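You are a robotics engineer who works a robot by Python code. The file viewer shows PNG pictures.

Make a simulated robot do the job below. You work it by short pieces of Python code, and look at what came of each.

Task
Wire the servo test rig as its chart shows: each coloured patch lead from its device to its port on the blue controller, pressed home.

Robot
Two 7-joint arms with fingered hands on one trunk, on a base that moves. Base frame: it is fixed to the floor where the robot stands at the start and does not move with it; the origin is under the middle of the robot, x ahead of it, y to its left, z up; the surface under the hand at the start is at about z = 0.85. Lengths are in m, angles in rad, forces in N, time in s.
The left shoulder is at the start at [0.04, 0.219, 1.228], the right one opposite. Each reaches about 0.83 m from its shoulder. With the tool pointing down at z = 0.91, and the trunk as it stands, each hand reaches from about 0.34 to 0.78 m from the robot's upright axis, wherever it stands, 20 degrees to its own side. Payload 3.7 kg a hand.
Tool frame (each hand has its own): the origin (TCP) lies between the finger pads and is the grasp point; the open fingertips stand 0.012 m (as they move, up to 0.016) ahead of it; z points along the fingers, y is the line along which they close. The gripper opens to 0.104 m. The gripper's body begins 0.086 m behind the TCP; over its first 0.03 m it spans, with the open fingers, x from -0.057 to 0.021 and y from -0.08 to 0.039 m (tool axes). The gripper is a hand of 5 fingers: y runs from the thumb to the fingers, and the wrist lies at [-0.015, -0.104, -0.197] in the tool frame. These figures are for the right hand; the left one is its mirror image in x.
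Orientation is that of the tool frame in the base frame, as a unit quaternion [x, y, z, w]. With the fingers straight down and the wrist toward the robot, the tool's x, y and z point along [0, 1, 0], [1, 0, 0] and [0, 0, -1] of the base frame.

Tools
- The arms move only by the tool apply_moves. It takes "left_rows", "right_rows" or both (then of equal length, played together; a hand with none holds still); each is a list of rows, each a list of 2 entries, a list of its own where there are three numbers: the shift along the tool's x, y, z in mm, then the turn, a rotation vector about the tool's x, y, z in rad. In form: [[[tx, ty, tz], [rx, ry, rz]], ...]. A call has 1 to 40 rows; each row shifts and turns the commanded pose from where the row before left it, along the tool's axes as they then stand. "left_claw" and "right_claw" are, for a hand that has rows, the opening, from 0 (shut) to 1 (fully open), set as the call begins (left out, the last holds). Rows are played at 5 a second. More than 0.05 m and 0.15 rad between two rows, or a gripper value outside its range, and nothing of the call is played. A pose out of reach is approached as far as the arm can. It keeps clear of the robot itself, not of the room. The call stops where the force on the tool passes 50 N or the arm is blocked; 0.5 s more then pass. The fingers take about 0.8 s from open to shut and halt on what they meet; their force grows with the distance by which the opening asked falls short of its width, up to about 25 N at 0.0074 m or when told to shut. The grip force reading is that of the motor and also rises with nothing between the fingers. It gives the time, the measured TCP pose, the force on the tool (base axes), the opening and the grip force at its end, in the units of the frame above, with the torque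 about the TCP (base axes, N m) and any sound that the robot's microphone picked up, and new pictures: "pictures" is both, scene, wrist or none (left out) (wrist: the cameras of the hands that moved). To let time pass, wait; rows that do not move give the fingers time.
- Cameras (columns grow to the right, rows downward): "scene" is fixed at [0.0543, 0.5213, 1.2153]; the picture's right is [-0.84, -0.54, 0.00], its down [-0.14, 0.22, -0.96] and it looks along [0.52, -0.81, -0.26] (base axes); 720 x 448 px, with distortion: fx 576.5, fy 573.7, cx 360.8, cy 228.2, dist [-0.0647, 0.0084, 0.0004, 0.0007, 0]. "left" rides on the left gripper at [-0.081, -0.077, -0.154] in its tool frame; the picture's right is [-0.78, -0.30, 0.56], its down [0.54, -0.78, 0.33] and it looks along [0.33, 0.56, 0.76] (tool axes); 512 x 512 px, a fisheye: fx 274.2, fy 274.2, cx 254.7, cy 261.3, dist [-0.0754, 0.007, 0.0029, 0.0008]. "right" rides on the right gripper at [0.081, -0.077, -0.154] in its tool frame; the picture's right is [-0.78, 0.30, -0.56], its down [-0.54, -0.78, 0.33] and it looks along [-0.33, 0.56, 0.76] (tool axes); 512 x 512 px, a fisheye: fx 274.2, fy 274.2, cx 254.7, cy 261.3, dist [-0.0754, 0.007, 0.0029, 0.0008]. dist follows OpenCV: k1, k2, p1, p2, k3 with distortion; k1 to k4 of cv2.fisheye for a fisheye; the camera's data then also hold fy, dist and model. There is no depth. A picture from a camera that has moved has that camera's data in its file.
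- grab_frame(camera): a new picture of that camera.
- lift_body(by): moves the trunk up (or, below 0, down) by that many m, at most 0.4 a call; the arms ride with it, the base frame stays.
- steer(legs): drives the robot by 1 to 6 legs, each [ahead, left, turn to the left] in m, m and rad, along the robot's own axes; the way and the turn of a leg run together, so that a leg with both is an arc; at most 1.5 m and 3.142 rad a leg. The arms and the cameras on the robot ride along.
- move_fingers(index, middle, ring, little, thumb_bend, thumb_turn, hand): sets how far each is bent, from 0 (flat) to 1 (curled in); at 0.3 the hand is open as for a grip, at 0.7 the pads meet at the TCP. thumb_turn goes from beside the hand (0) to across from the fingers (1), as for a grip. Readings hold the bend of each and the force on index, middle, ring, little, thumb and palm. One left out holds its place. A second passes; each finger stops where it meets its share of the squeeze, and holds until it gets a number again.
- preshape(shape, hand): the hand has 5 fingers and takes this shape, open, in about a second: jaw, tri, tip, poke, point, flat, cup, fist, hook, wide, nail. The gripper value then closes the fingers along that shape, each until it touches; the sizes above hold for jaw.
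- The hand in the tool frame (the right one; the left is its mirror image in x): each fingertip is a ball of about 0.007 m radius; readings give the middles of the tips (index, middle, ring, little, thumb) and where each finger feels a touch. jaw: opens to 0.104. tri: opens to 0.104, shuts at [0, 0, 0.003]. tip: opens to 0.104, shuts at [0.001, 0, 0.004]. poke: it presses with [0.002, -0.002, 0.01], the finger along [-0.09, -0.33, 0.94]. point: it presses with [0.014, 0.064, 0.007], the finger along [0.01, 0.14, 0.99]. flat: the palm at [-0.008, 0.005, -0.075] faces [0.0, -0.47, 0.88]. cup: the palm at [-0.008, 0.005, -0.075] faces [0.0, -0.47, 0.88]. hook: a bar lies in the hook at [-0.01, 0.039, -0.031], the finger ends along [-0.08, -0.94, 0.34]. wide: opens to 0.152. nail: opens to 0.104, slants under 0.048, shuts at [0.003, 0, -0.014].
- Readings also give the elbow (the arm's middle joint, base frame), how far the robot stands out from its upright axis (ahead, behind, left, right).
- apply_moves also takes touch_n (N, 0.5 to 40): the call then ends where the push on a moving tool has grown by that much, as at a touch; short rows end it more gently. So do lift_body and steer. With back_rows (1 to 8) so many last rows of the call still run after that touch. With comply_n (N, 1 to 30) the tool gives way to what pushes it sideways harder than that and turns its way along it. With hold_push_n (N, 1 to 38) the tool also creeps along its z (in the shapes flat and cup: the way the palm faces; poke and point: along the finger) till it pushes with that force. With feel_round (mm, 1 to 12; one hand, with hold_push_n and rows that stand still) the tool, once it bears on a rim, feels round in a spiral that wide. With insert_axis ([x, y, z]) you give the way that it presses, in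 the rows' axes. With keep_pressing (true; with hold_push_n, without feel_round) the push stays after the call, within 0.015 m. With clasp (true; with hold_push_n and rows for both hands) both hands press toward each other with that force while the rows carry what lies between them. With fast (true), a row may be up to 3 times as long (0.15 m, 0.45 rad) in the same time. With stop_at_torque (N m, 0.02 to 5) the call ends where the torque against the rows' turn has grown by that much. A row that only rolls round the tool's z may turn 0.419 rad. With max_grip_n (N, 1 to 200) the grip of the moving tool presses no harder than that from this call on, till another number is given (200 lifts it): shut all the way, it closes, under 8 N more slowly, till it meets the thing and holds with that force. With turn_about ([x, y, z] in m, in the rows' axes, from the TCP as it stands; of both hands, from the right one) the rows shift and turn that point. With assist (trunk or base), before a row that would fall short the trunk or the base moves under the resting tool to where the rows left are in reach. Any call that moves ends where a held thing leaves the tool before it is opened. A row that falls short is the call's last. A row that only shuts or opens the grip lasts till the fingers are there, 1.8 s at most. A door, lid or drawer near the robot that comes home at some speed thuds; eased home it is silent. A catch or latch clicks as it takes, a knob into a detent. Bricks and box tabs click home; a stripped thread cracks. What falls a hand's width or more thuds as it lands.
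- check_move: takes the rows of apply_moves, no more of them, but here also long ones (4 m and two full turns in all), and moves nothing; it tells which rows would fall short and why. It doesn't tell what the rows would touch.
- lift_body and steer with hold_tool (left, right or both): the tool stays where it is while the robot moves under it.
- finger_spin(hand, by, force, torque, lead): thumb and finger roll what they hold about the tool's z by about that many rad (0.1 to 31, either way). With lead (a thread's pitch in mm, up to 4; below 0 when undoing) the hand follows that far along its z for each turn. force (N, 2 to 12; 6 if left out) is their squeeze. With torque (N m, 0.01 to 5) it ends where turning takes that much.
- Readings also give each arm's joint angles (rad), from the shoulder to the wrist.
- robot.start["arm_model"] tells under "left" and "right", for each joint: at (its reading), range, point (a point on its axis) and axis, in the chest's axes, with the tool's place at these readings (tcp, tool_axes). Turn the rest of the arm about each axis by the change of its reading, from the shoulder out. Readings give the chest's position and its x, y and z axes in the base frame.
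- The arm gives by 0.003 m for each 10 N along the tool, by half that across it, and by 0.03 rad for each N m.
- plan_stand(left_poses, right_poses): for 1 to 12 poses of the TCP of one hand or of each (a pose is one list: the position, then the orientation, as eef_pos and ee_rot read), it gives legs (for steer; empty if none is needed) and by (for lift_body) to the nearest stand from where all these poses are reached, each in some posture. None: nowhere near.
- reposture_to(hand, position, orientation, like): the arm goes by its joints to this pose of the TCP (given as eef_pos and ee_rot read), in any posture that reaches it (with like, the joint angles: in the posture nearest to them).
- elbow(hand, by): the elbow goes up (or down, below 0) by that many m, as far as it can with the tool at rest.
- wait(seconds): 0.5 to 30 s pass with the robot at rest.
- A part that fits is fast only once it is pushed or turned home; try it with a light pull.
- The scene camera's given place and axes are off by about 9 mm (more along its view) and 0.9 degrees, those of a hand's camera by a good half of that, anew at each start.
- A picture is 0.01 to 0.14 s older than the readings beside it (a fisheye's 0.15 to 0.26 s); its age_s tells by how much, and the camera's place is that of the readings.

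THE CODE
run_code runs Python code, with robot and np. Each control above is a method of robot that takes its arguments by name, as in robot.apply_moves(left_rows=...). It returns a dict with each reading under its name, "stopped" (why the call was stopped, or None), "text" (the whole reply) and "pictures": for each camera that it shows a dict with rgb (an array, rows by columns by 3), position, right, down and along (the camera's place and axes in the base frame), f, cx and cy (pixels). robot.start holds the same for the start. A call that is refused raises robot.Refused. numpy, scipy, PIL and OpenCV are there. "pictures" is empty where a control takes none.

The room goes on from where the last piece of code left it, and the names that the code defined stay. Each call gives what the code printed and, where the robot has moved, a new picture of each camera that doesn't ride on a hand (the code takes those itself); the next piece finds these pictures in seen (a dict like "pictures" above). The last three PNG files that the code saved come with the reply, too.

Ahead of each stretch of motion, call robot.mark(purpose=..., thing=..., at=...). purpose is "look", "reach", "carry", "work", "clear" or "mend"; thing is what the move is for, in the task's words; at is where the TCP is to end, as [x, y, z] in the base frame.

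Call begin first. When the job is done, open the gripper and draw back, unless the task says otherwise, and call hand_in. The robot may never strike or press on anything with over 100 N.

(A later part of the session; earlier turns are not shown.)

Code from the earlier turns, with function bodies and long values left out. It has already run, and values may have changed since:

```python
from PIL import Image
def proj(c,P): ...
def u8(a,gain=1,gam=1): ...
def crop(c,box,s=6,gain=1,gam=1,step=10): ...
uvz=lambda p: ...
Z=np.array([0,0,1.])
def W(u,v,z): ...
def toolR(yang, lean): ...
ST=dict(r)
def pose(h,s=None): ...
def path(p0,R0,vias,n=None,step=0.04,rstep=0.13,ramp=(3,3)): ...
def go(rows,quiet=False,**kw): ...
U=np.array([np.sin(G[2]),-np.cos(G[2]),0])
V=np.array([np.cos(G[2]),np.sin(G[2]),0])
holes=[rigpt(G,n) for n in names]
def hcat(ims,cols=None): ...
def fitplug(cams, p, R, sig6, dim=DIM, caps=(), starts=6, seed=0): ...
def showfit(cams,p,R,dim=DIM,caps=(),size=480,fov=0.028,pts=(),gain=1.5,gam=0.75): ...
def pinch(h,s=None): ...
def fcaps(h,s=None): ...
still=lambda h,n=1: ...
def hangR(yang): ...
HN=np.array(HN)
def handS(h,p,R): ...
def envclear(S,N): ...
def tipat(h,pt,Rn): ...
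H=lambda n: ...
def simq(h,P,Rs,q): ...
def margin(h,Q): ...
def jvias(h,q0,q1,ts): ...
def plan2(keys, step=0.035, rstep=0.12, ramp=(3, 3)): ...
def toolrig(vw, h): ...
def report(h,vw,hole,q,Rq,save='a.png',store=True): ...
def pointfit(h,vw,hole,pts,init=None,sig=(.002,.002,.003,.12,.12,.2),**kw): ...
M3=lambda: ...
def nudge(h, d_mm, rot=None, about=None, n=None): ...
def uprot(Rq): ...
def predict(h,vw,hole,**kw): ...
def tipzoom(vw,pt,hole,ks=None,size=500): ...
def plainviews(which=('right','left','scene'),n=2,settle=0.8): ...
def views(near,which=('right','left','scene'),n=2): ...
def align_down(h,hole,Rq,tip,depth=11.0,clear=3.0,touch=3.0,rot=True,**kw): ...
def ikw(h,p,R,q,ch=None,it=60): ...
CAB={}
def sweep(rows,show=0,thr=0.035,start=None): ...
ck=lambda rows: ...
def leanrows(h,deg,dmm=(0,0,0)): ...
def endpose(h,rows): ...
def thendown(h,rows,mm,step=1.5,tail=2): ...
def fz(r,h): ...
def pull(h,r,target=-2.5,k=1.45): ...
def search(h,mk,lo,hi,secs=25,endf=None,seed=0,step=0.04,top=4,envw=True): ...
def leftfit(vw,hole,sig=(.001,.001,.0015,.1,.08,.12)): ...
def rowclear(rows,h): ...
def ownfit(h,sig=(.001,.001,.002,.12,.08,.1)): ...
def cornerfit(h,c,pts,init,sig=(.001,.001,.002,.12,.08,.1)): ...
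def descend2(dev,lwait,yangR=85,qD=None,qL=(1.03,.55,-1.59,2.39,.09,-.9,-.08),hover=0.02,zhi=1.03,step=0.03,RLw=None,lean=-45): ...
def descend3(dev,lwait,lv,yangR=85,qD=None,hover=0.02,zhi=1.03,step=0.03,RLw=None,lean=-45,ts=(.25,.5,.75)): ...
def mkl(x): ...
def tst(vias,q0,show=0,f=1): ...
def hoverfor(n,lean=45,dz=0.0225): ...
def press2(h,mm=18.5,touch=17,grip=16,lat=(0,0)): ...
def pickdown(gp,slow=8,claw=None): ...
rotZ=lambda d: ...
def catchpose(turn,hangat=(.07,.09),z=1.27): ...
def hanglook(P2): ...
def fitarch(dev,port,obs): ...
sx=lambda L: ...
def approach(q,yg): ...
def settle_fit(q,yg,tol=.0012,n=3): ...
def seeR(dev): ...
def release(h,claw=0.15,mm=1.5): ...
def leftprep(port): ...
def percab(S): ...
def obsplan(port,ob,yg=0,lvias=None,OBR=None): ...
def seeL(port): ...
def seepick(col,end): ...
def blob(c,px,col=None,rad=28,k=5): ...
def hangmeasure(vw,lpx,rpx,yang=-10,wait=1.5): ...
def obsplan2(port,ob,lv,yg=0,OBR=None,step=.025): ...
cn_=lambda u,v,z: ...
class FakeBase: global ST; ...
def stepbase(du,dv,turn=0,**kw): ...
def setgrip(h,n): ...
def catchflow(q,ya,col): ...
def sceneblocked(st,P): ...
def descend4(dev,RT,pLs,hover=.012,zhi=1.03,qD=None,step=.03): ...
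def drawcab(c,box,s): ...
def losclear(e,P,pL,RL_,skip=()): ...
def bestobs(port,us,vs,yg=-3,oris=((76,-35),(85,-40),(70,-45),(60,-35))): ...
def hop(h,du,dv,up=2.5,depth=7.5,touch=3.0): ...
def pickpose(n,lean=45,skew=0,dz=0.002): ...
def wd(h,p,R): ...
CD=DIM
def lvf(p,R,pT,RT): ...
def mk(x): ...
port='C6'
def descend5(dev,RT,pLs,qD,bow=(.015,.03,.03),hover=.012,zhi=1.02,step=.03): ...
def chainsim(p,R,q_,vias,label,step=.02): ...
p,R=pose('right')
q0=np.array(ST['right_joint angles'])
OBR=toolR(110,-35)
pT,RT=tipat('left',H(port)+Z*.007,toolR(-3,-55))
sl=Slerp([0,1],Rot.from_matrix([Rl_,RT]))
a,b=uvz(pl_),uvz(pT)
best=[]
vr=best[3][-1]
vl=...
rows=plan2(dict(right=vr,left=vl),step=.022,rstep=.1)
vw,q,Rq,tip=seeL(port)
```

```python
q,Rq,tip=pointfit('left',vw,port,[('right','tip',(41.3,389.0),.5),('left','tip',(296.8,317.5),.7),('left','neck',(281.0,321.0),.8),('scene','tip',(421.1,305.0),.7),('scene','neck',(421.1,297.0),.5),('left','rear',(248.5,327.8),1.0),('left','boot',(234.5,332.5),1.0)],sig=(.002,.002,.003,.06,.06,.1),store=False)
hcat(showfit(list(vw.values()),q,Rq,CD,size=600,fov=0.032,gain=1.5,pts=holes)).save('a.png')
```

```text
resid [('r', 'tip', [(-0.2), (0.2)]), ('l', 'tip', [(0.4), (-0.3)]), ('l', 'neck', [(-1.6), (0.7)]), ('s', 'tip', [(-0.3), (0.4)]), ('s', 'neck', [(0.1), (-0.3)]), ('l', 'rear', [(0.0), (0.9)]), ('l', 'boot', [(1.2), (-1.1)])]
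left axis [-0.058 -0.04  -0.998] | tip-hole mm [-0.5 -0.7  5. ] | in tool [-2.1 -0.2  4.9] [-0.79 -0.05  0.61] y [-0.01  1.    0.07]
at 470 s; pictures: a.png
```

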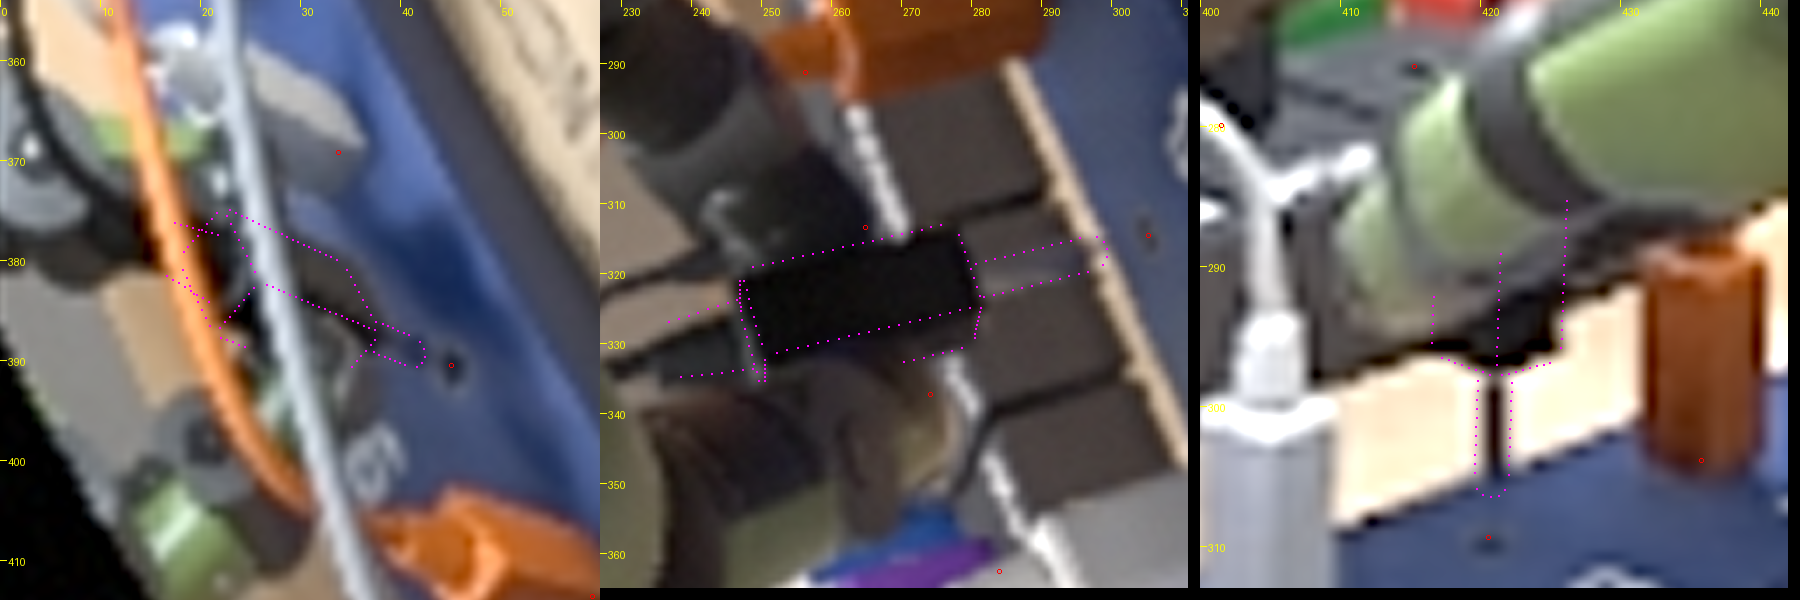

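```python
report('left',vw,port,q,Rq,save=None,store=True)
robot.mark(purpose='work',thing='black plug into port 6',at=[float(x) for x in tipat('left',H(port)-Z*.015,toolR(-3,-55))[0]])
r=align_down('left',port,Rq,tip-U*.0003,depth=8,rot=False)
vw=views(H(port)); q,Rq,tip=predict('left',vw,port); tipzoom(vw,tip,port).save('b.png')
```

```text
left axis [-0.058 -0.04  -0.998] | tip-hole mm [-0.5 -0.7  5. ] | in tool [-2.1 -0.2  4.9] [-0.79 -0.05  0.61] y [-0.01  1.    0.07]
t 472.6 stopped: stopped in row 9 (left hand): the force on the tool changed by as much as was asked; the commanded pose now lies on the row's line, as far along as the tool got
  > left_touch: [[-0.0005, 0.007, 0.0037], -, -, -, [0.0007, -0.0046, 0.0029]]
  > left joints allow a turn about the tool's z of: [1.571, -1.571]
  > stopped in row 9 (left hand): the force on the tool changed by as much as was asked; the commanded pose now lies on the row's line, as far along as the tool got
  left uvz [0.0344 0.     0.9096] F [0.7 0.  2.3] T [0.01 0.02 0.  ] open 0.0035 grip 4.7 ff [5.9, 0.0, 0.1, 0.0, 5.5, 0.0] 
     q [0.888, 0.066, -1.649, 2.004, 0.105, -1.042, -0.154] elbow [-0.369 -0.141  1.012] tips [-0.0001, 0.0116, 0.0055] [0.0009, -0.0101, 0.0021]
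tip now (by arm) mm [-0.1  0.4 -2.8]
  cam [-0.3 -0.2  0.7 -0.1  0.6  0.8] C8(0.93 0.1,0.8 r0.2) D4(0.82 -0.3,0.4 r0.1) D5(0.92 -0.3,0.2 r0.3) D6(0.97 -0.2,0.4 r0.1) D7(0.96 -0.1,0.6 r0.1) D8(0.94 -0.1,0.6 r0.1)
  cam [ 0.  -0.5 -0.2  1.   0.3  0.4] C2(0.96 -0.4,0.3 r0.1) C3(0.94 -0.2,0.6 r0.1) C4(0.94 -0.3,0.6 r0.1) C5(0.89 -0.2,1.2 r0.3) C6(0.95 -0.3,0.8 r0.1) C8(0.96 -0.1,0.7 r0.1) C9(0.95 -0.1,1.1 r0.3) D5(0.76 -0.1,0.7 r0.1)
left axis [-0.057 -0.039 -0.998] | tip-hole mm [ 0.4 -0.6 -1.6] | in tool [-2.1 -0.2  4.9] [-0.79 -0.05  0.61] y [-0.01  1.    0.07]
at 473 s; pictures: scene, a.png, b.png
```

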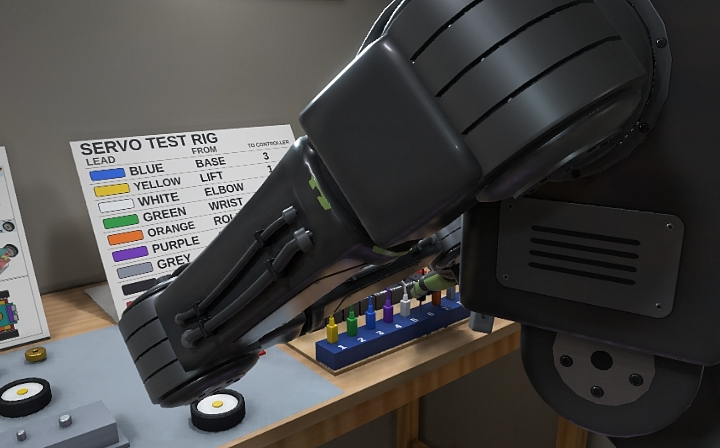

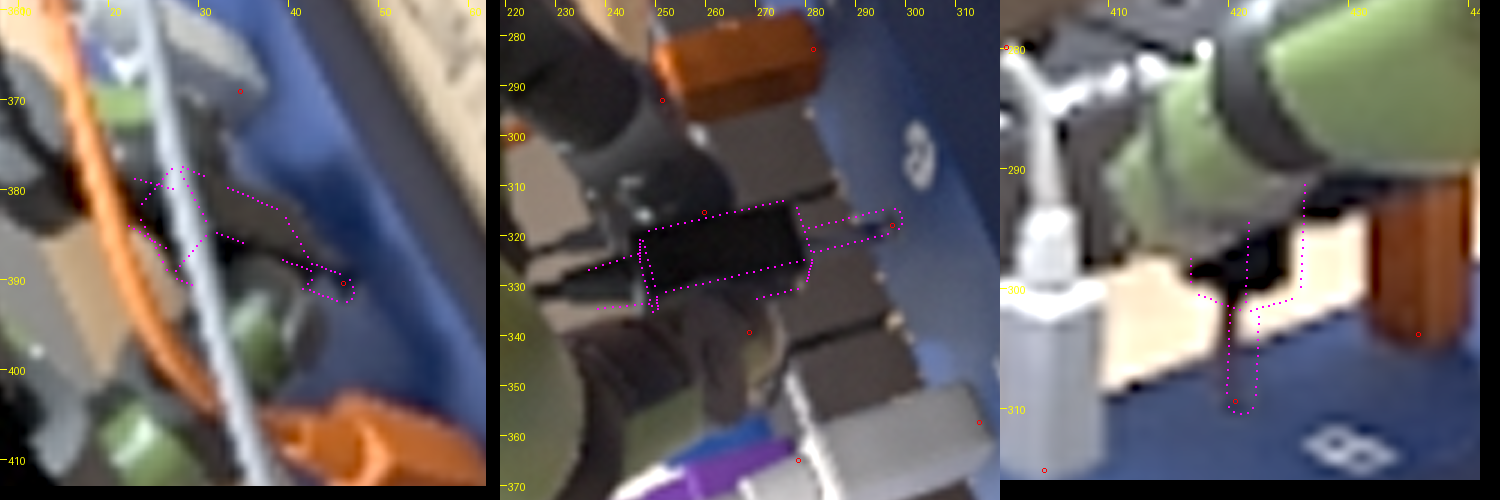

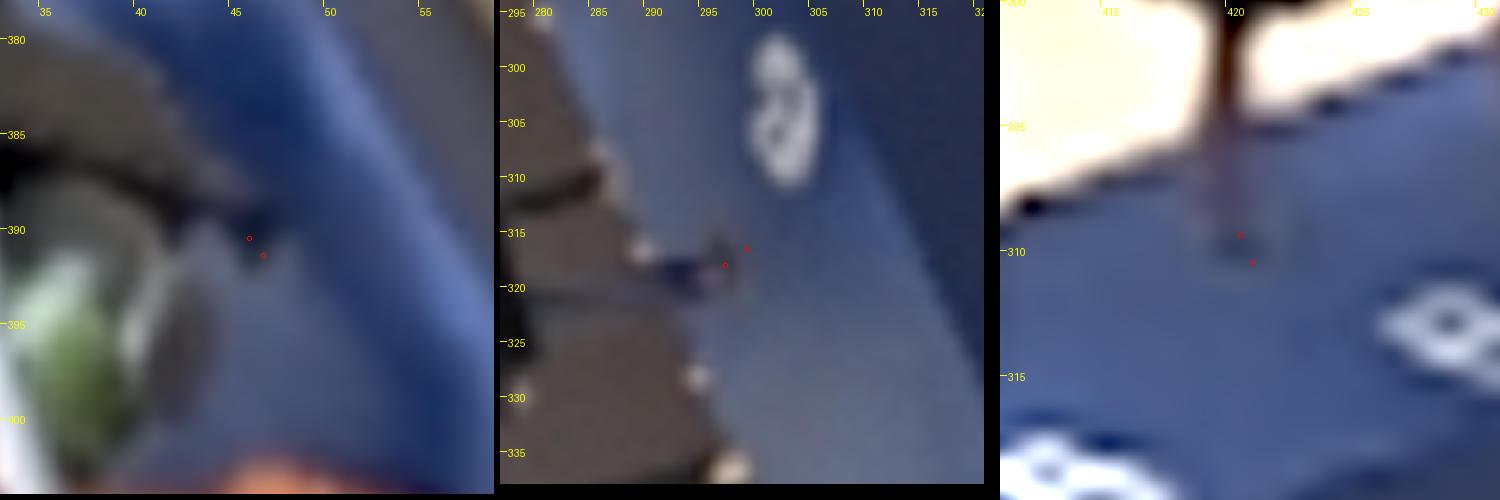

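```python
q,Rq,tip=pointfit('left',vw,port,[('right','tip',(45.0,389.1),.5),('left','tip',(295.3,318.9),.6),('scene','tip',(420.0,307.9),.6),('scene','neck',(420.3,300.0),.5),('left','rear',(248.0,326.5),1.0),('left','boot',(234.5,331.0),1.0)],sig=(.002,.002,.003,.06,.06,.1),store=False,save=None)
```

```text
resid [('r', 'tip', [(0.6), (0.5)]), ('l', 'tip', [(0.4), (0.7)]), ('s', 'tip', [(0.1), (0.6)]), ('s', 'neck', [(0.6), (-0.1)]), ('l', 'rear', [(-1.2), (2.2)]), ('l', 'boot', [(-0.7), (-0.2)])]
left axis [-0.089  0.001 -0.996] | tip-hole mm [-0.5  0.8 -0.4] | in tool [-1.  -0.3  4.4] [-0.77 -0.08  0.64] y [-0.04  1.    0.09]
at 473 s; pictures: none, as the robot has not moved
```

```python
r=hop('left',1.3,-0.4,up=3.0,depth=6)
vw=views(H(port)); q,Rq,tip=predict('left',vw,port); tipzoom(vw,tip,port).save('b.png')
```

```text
t 475.4 stopped: stopped in row 6 (left hand): the force on the tool changed by as much as was asked; the commanded pose now lies on the row's line, as far along as the tool got
  > left_touch: [[-0.0001, 0.0066, 0.004], -, -, -, [-0.0001, -0.0048, 0.0037]]
  > left joints allow a turn about the tool's z of: [1.571, -1.571]
  > stopped in row 6 (left hand): the force on the tool changed by as much as was asked; the commanded pose now lies on the row's line, as far along as the tool got
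  left uvz [ 0.036  -0.0025  0.9078] F [-0.5 -0.6  1.1] T [-0.03 -0.04 -0.02] open 0.0037 grip 5.4 ff [5.1, 0.0, 0.0, 0.0, 5.9, 0.0] 
     q [0.881, 0.063, -1.653, 1.995, 0.098, -1.04, -0.154] elbow [-0.368 -0.143  1.011] tips [-0.0015, 0.0095, 0.0048] [0.0003, -0.0117, 0.0033]
moved [ 2.3 -1.1 -1.4]
  cam [-0.2 -0.3  0.7  0.5  0.7  0.9] C8(0.93 -0.1,1.1 r0.2) D4(0.84 -0.3,0.7 r0.1) D5(0.92 -0.4,0.3 r0.3) D6(0.97 -0.3,0.7 r0.0) D7(0.97 -0.3,0.8 r0.0) D8(0.94 -0.3,0.8 r0.1)
  cam [ 0.3 -0.7  0.1  1.6  1.6  1.7] C2(0.96 -0.7,0.9 r0.2) C3(0.94 -0.4,1.2 r0.3) C4(0.93 -0.7,0.9 r0.4) C5(0.91 -0.7,1.8 r0.4) C6(0.94 -0.8,1.3 r0.1) C8(0.97 -0.9,1.2 r0.1) C9(0.95 -1.0,1.2 r0.2) D5(0.80 -0.5,1.2 r0.3)
left axis [-0.058 -0.04  -0.998] | tip-hole mm [ 1.8 -1.2 -4.5] | in tool [-2.1 -0.2  4.9] [-0.79 -0.05  0.61] y [-0.01  1.    0.07]
at 475 s; pictures: scene, a.png, b.png
```

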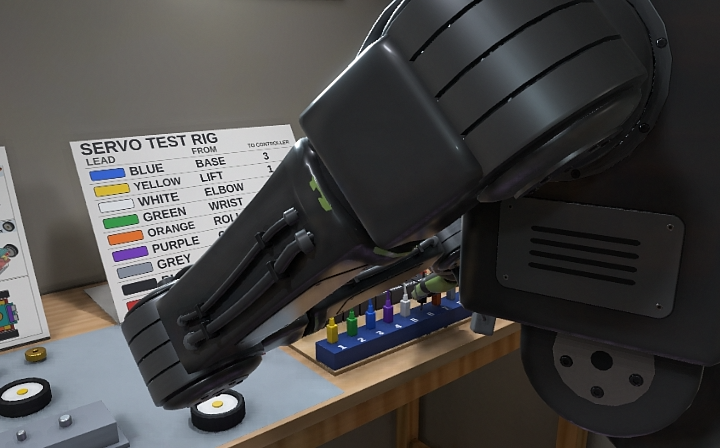

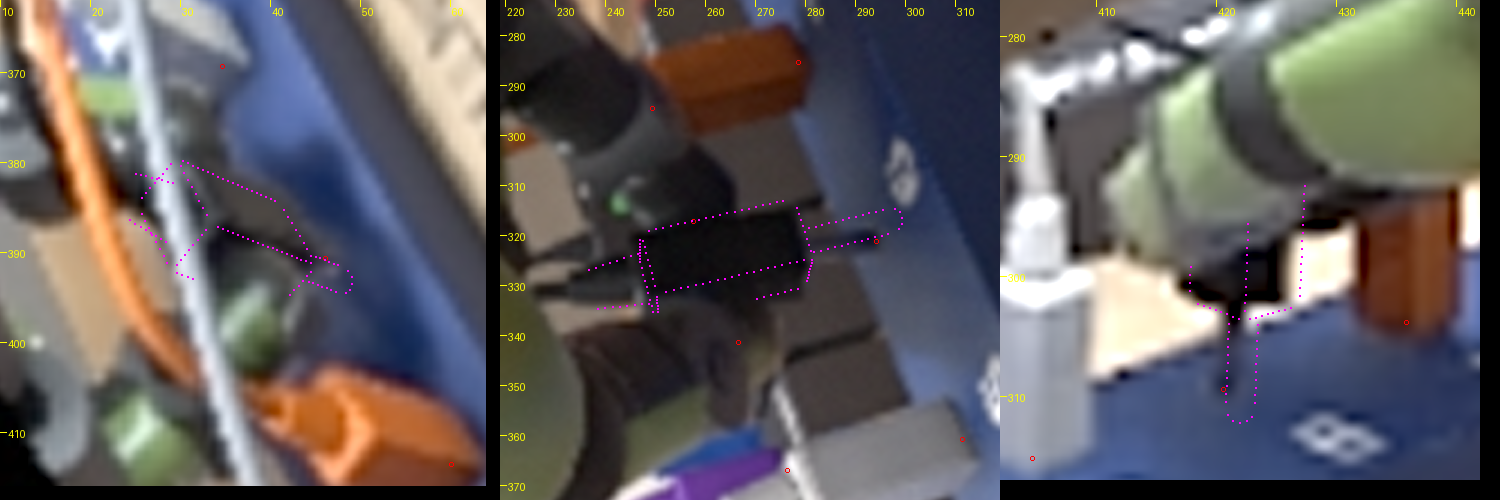

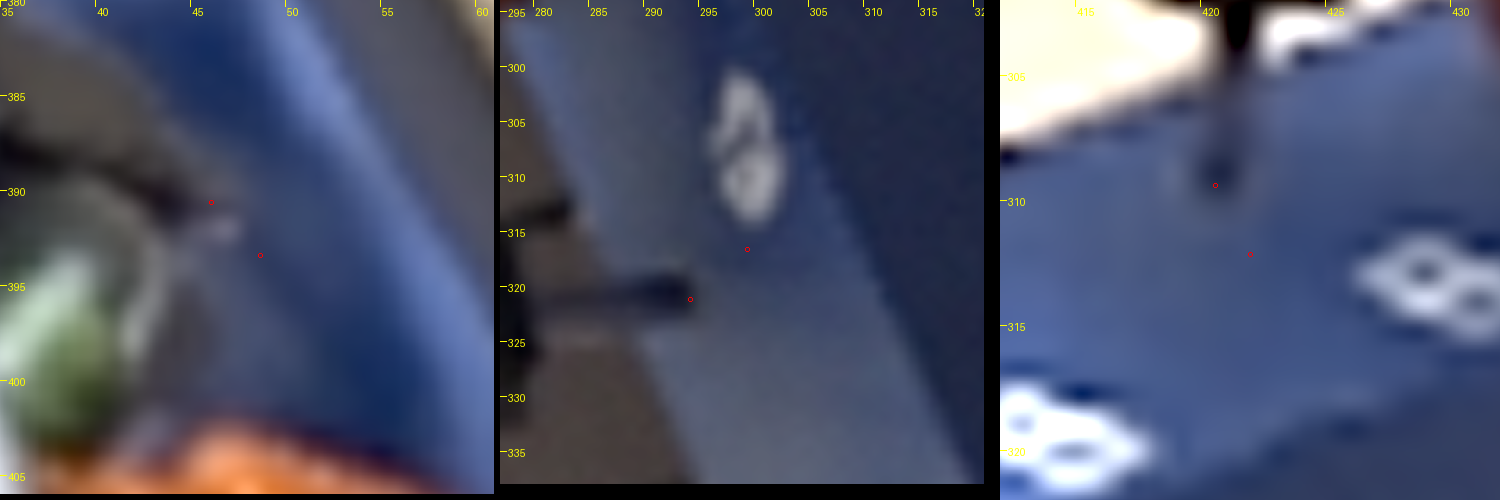

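```python
r=press2('left',17.5,17,16,(-2.0,1.2))
if 'snap' in r['text']: r=pull('left',r,k=1.45)
vw=plainviews()
hcat([crop(vw['left'],(235,285,315,365),9,gain=1.7,step=10),crop(vw['scene'],(395,275,445,325),14,gain=1.3,step=5)]).save('c.png')
```

```text
t 478.5 stopped: stopped in row 13 (left hand): the force on the tool changed by as much as was asked; the commanded pose now lies on the row's line, as far along as the tool got
  > left_touch: [[-0.0017, 0.0054, 0.0041], -, -, -, [0.0017, -0.0054, 0.0025]]
  > left joints allow a turn about the tool's z of: [1.571, -1.571]
  > stopped in row 13 (left hand): the force on the tool changed by as much as was asked; the commanded pose now lies on the row's line, as far along as the tool got
  left uvz [ 0.0366 -0.0018  0.9036] F [ 1.  -1.3  4.1] T [-0.   -0.06  0.04] open 0.0036 grip 16.0 ff [16.4, 0.1, 0.0, 0.1, 15.8, 0.1] 
     q [0.871, 0.075, -1.653, 1.988, 0.086, -1.011, -0.157] elbow [-0.368 -0.143  1.008] tips [-0.003, 0.0089, 0.0034] [0.0016, -0.0095, 0.0032]
went [ 1.8  0.3 -3.2]
at 478 s; pictures: scene, c.png
```

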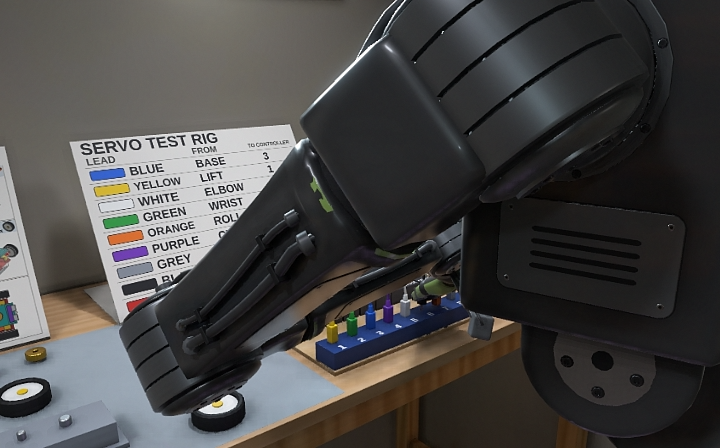

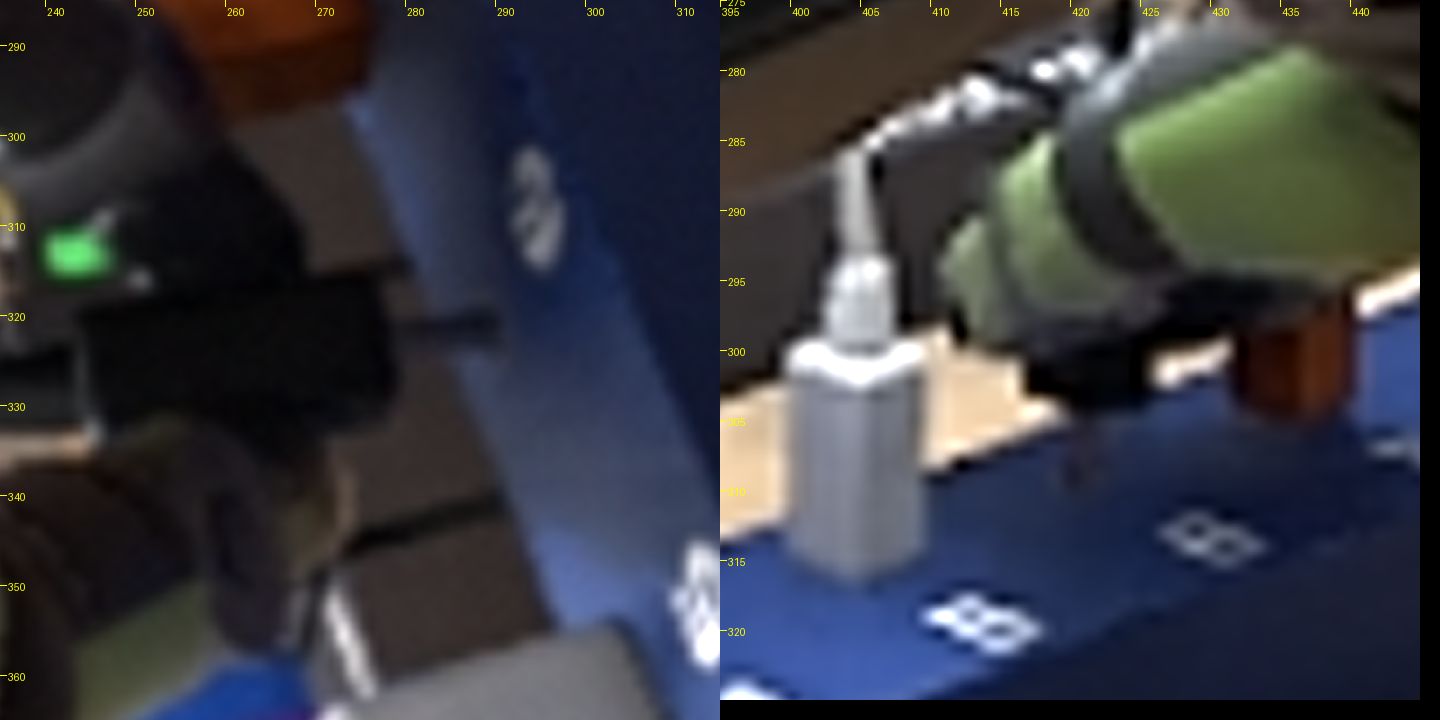

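```python
vw=views(H(port))
q,Rq,tip=leftfit(vw,port)
hcat(showfit(list(vw.values()),q,Rq,CD,size=600,fov=0.032,gain=1.8,pts=holes)).save('a.png')
hcat([crop(vw['left'],(225,300,305,345),12,gain=2.5,step=5),crop(vw['right'],(15,368,60,410),14,gain=1.8,step=5)]).save('b.png')
for k in vw: print(k,np.round(proj(vw[k],H(port)),1),np.round(proj(vw[k],H(port)+Z*.01),1),np.round(proj(vw[k],H(port)+Z*.032),1),np.round(proj(vw[k],H(port)+Z*.041),1))
```

```text
cam [-0.  -0.4  1.1  0.3  1.2  0.9] C8(0.93 -0.3,1.3 r0.2) D4(0.83 -0.7,0.8 r0.1) D5(0.93 -0.8,0.4 r0.4) D6(0.97 -0.7,0.8 r0.0) D7(0.97 -0.7,0.9 r0.1) D8(0.94 -0.6,1.1 r0.1)
  cam [ 0.5 -0.4 -0.2 -0.1  1.2  0.3] C2(0.96 -1.2,0.3 r0.0) C3(0.94 -1.2,0.3 r0.1) C4(0.94 -1.3,0.2 r0.3) C5(0.91 -1.2,0.8 r0.3) C6(0.94 -1.2,0.7 r0.1) C8(0.95 -1.0,0.4 r0.1) C9(0.94 -1.0,0.4 r0.1) D5(0.86 -0.8,0.3 r0.1)
left plug: change [-0.3  0.  -1.8] [5.2 0.6 1. ] score -135 | axis [-0.138 -0.022 -0.99 ] | tip-hole mm [-0.2  0.1 -6.1] | in tool [-0.9 -0.   3.6] [-0.78 -0.14  0.61]
right [ 45.9 390.6] [ 40.5 388.4] [ 27.7 383. ] [ 22.1 380.5]
left [290.  322.1] [276.6 325.9] [245.7 333.9] [232.7 337. ]
scene [420.6 309.4] [420.8 303.1] [421.2 289. ] [421.3 283.2]
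at 478 s; pictures: a.png, b.png
```

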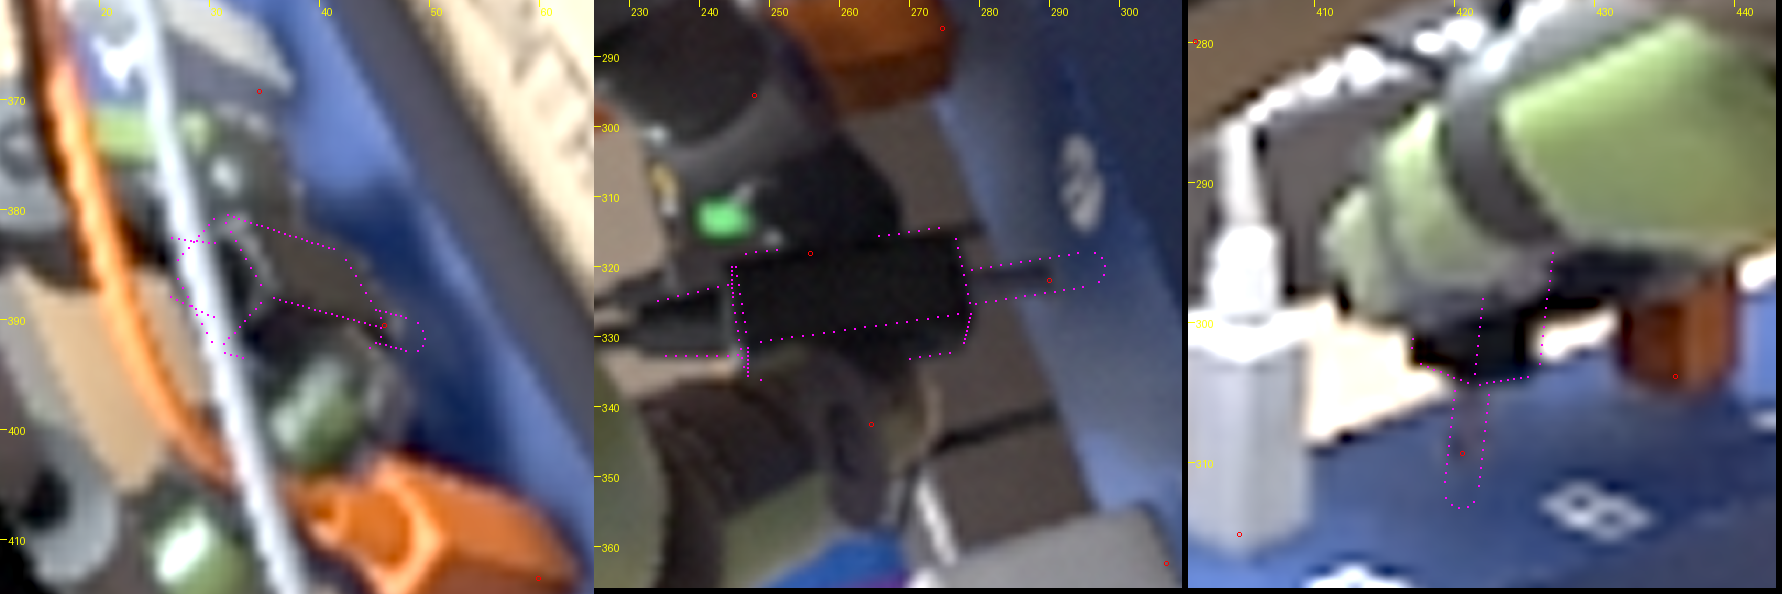

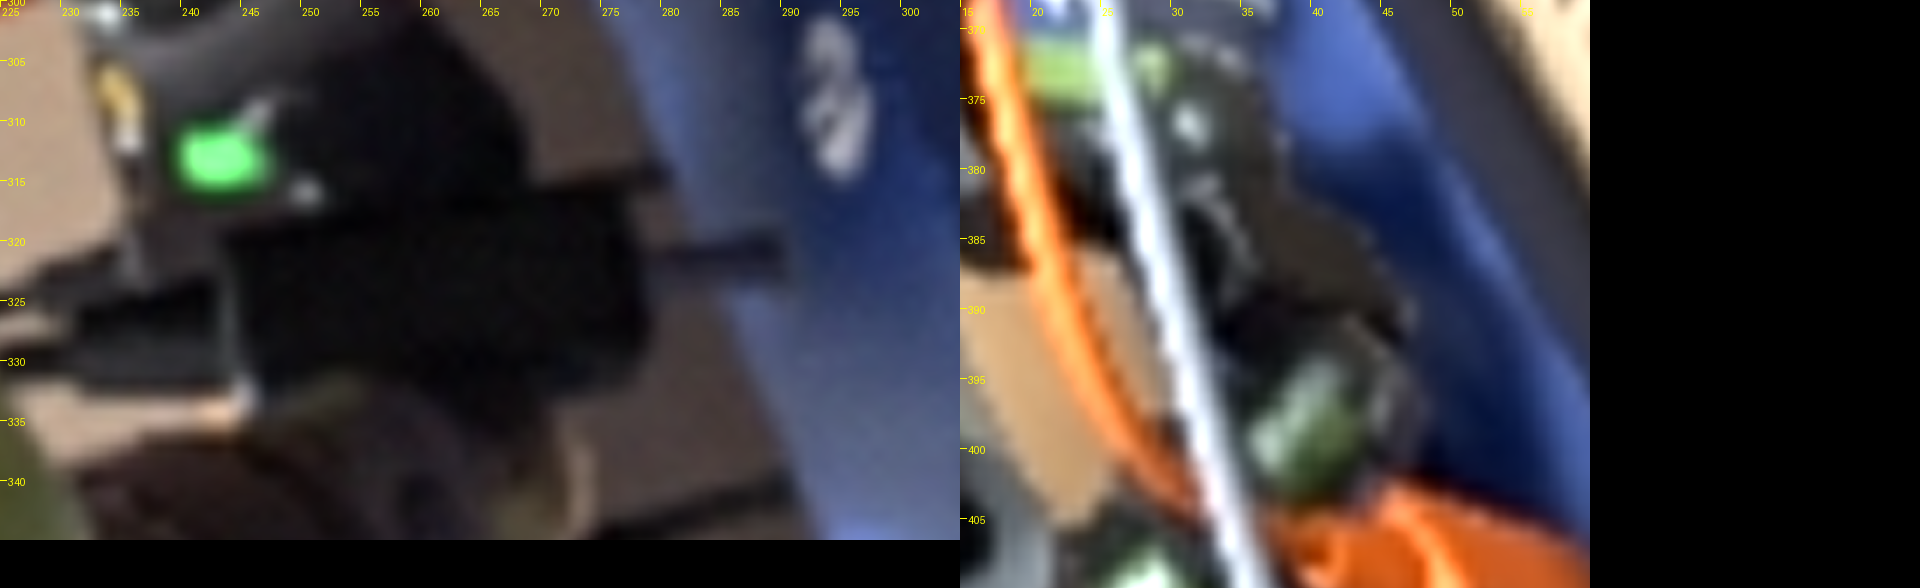

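```python
rot=uprot(Rq); print(np.degrees(M3()@rot))
rows=nudge('left',(-0.3,0,1.8),rot,H(port)+(pose('left')[0]-toolrig(vw,'left')[0]),n=4); rows['left_rows']+=still('left',1)['left_rows']
st=sweep(rows); c_=ck(rows); print(c_)
p_,R_,_=st['left']; S=handS('left',p_-Z*.011,R_); print({k:round(float((np.linalg.norm(S[:,None,:3]-CAB[k][None],axis=2)-S[:,3:4]-.002).min()),3) for k in('white','orange')},envclear(S,HN)[:2])
robot.mark(purpose='mend',thing='black plug leaning in port 6',at=[float(x) for x in p_])
r=go(rows)
vw=views(H(port)); q,Rq,tip=leftfit(vw,port)
hcat(showfit(list(vw.values()),q,Rq,CD,size=600,fov=0.032,gain=1.8,pts=holes)).save('a.png')
```

```text
[ 1.2852 -7.9601  0.    ]
  rows 5 near: [(0.008, 'l:lead', 'orange', 'index', 0), (0.015, 'l:ctrl', 'thumb', 0)]
  end left [ 0.79  0.15 -1.63  2.   -0.04 -0.85 -0.1 ] elbow [-0.39 -0.17  0.99] min margin 0.49
every row is in reach
{'white': 0.007, 'orange': 0.011} [(0.004, 'ctrl', 'thumb'), (0.034, 'table', 'thumb')]
t 479.7 stopped: None
  > left_touch: [[-0.0036, 0.0057, 0.0054], -, -, -, [-0.0006, -0.0047, 0.0028]]
  > left joints allow a turn about the tool's z of: [1.92, -1.222]
  left uvz [ 0.0328 -0.001   0.9045] F [ 2.9 -0.8  0. ] T [-0.02 -0.07 -0.04] open 0.0034 grip 15.9 ff [17.9, 0.0, 0.1, 0.1, 15.1, 0.1] 
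     q [0.796, 0.154, -1.628, 2.011, -0.033, -0.874, -0.103] elbow [-0.391 -0.168  0.991] tips [-0.003, 0.01, 0.0059] [0.0019, -0.0097, 0.0025]
  cam [-0.2 -0.5  0.7  0.2  0.8  1.2] C6(0.76 -0.9,-5.3 r6.3) C7(0.94 0.2,1.2 r0.3) C8(0.93 0.1,1.2 r0.2) D4(0.84 -0.3,0.8 r0.0) D5(0.93 -0.3,0.7 r0.2) D6(0.97 -0.3,0.8 r0.1) D7(0.96 -0.2,0.9 r0.1) D8(0.93 -0.1,1.1 r0.1)
  cam [-0.9 -0.4 -0.8 -0.1  0.4  0.4] C3(0.93 1.2,-0.8 r0.2) C4(0.92 1.2,-0.3 r0.1) C5(0.77 1.0,0.4 r0.3) C6(0.88 0.9,0.7 r0.4) C7(0.92 1.1,0.3 r0.1) C8(0.94 1.0,0.4 r0.2) C9(0.94 0.8,0.8 r0.3) D5(0.75 0.1,-0.7 r0.9)
left plug: change [-0.3  0.3  0.7] [-2.1 -1.7  1. ] score -166 | axis [ 0.023 -0.032 -0.999] | tip-hole mm [-0.1 -0.4 -6. ] | in tool [-1.6  0.2  3.8] [-0.8  -0.1   0.59]
at 480 s; pictures: scene, a.png
```

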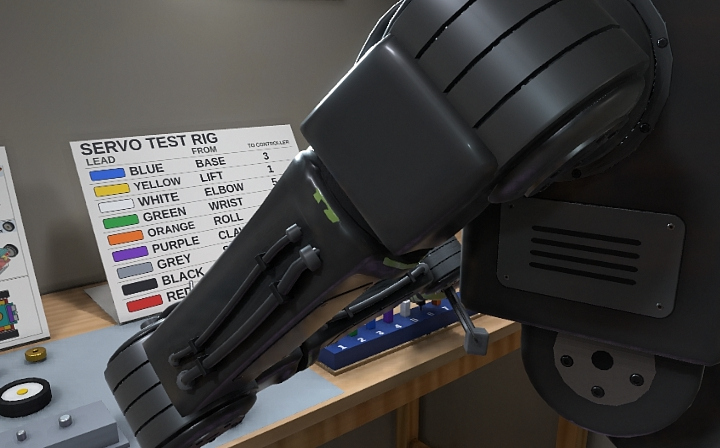

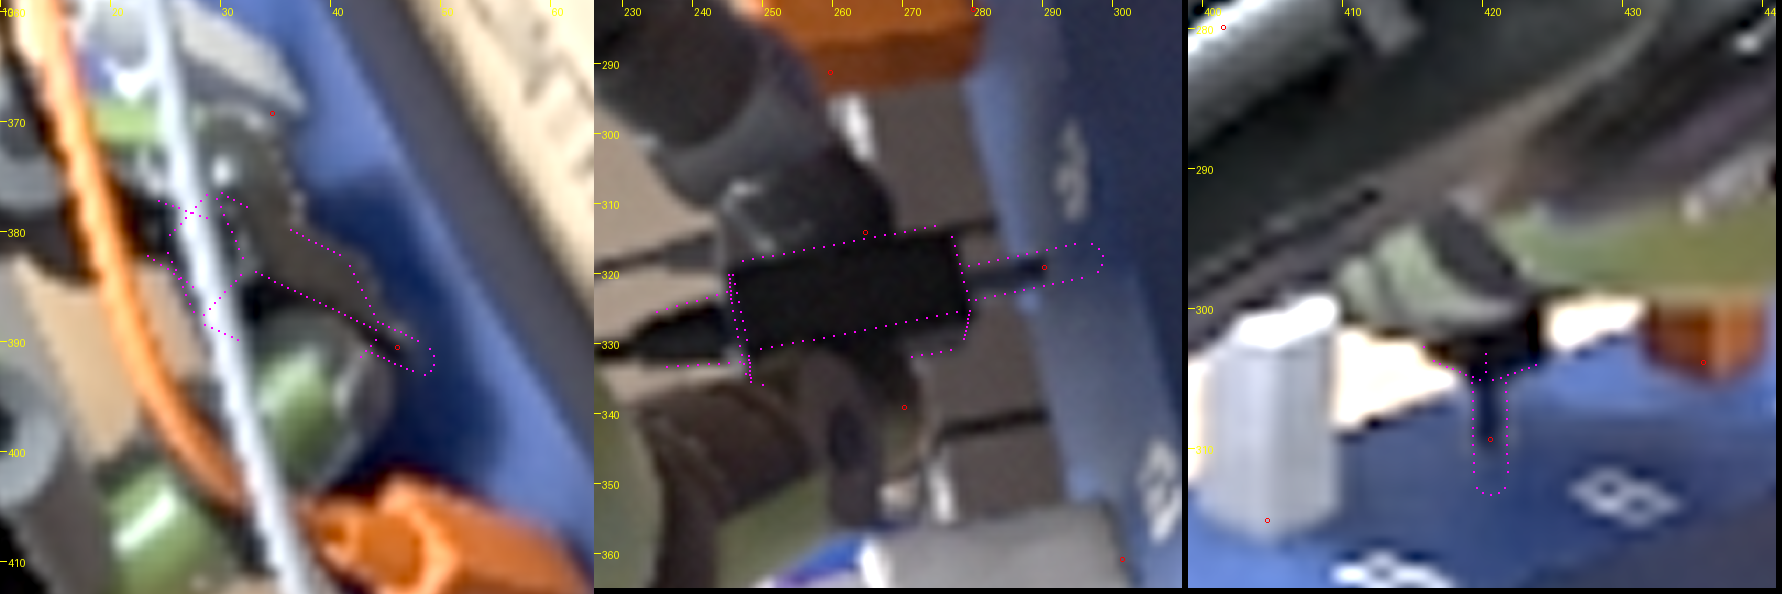

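```python
robot.mark(purpose='work',thing='black plug into port 6',at=[float(x) for x in pose('left')[0]-Z*.009])
r=press2('left',15.5,16,16,(0,0.8))
if 'snap' in r['text']: r=pull('left',r,k=1.45)
vw=plainviews()
hcat([crop(vw['left'],(235,285,315,365),9,gain=1.7,step=10),crop(vw['scene'],(395,275,445,325),14,gain=1.3,step=5)]).save('c.png')
```

```text
t 482.7 stopped: stopped in row 13 (left hand): the force on the tool changed by as much as was asked; the commanded pose now lies on the row's line, as far along as the tool got
  > left_touch: [[-0.0021, 0.005, 0.0046], -, -, -, [0.0019, -0.0048, 0.0016]]
  > left joints allow a turn about the tool's z of: [1.92, -1.047]
  > stopped in row 13 (left hand): the force on the tool changed by as much as was asked; the commanded pose now lies on the row's line, as far along as the tool got
  left uvz [ 0.0339 -0.0027  0.9   ] F [-0.5 -1.8  4.9] T [-0.   -0.02  0.01] open 0.0036 grip 16.2 ff [16.5, 0.0, 0.1, 0.0, 16.9, 0.0] 
     q [0.771, 0.159, -1.63, 1.995, -0.068, -0.836, -0.103] elbow [-0.388 -0.174  0.984] tips [-0.0028, 0.0096, 0.0043] [0.0043, -0.009, 0.0022]
went [ 3.2 -2.  -2.6]
at 483 s; pictures: scene, c.png
```

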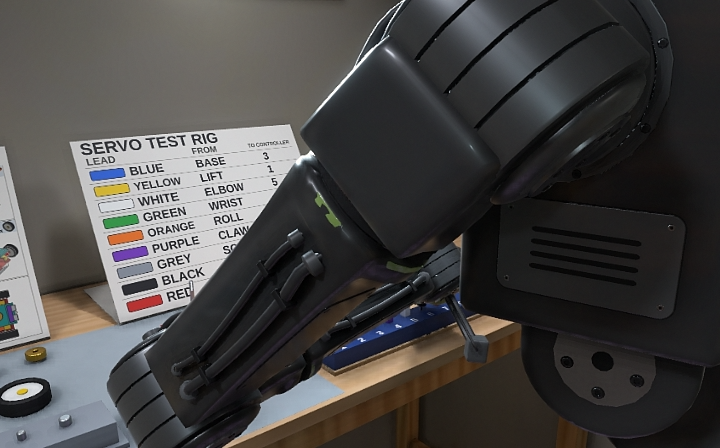

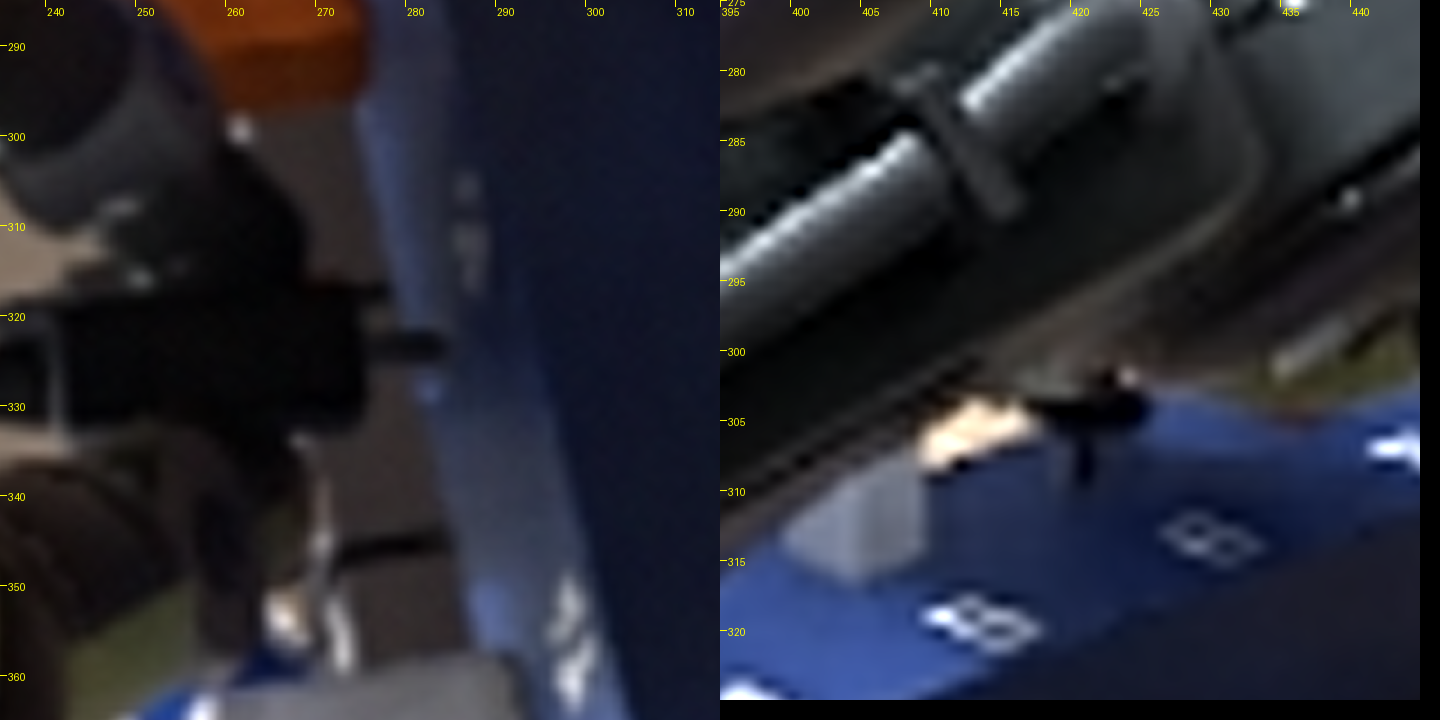

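```python
robot.mark(purpose='mend',thing='black plug half in port 6: fresh pinch',at=[float(x) for x in pose('left')[0]+Z*.004])
p,R=pose('left'); rot=-V*np.radians(3)
rows=still('left',1); rows['left_rows']+=nudge('left',(-0.5,1.0,5.5),rot,p+R@pinch('left'),n=3)['left_rows']
st=sweep(rows); print(ck(rows))
r=go(rows,left_claw=0.12)
vw=views(H(port))
pr_,Rr_=toolrig(vw,'left'); tips=[pr_+Rr_@np.array(ST['left_fingertips'][i]) for i in(0,4)]
print('tips rel hole',[np.round(M3()@(t-H(port))*1000,1) for t in tips])
vw['left']['caps']=fcaps('left')
q,Rq,e,s=fitplug([vw['left']],H(port)+Z*.0185,hangR(-3),(.0005,.0005,.002,.04,.04,.25),CD,starts=8)
print('plug centre rel hole',np.round(M3()@(q-H(port))*1000,1),'axis',np.round(M3()@Rq[:,2],3),'yang %.0f'%np.degrees(np.arctan2(Rq[:,1]@V,Rq[:,1]@U)),s)
hcat(showfit(list(vw.values()),q,Rq,CD,size=600,fov=0.032,gain=1.8,pts=np.array(tips))).save('a.png')
```

```text
rows 4 near: [(0.008, 'l:lead', 'white', 'thumb', 2), (0.009, 'l:ctrl', 'thumb', 0)]
  end left [ 0.75  0.18 -1.61  1.99 -0.09 -0.78 -0.08] elbow [-0.39 -0.18  0.98] min margin 0.52
every row is in reach
t 485.8 stopped: None
  > left_touch: [-, -, -, -, [0.001, -0.0263, -0.0081]]
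  > left joints allow a turn about the tool's z of: [2.094, -1.047]
  left uvz [ 0.0331 -0.0013  0.9027] F [ 2.  -1.7  0.4] T [-0.    0.01  0.04] open 0.0121 grip 0.1 ff [0.0, 0.0, 0.1, 0.0, 2.1, 0.0] 
     q [0.749, 0.185, -1.609, 2.0, -0.093, -0.782, -0.08] elbow [-0.398 -0.18   0.98 ] tips [-0.0025, 0.013, 0.0047] [0.0022, -0.0128, 0.0019]
  cam [-0.1 -0.3  0.5 -0.3  0.7  1.7] C7(0.90 0.4,0.9 r0.4) C8(0.93 0.1,0.9 r0.1) D4(0.83 -0.2,0.7 r0.1) D5(0.91 -0.3,0.2 r0.3) D6(0.97 -0.2,0.4 r0.2) D7(0.96 -0.2,0.6 r0.1) D8(0.94 -0.1,0.7 r0.1)
  cam [ 0.4 -0.9 -0.2  2.3  7.8 10.8] C3(0.94 -0.1,0.8 r0.3) C4(0.94 -0.9,0.7 r0.4) C6(0.81 -2.5,2.2 r0.7) C7(0.89 -2.8,1.7 r0.3) C8(0.89 -3.0,1.3 r0.3) C9(0.93 -3.1,1.7 r0.2)
tips rel hole [array([13.9, -0.3, 18.4]), array([-12.3,   2.2,  19.1])]
plug centre rel hole [ 0.4 -0.3 17.8] axis [-0.016  0.016 -1.   ] yang -12 -176.25892116269603
at 486 s; pictures: scene, a.png
```

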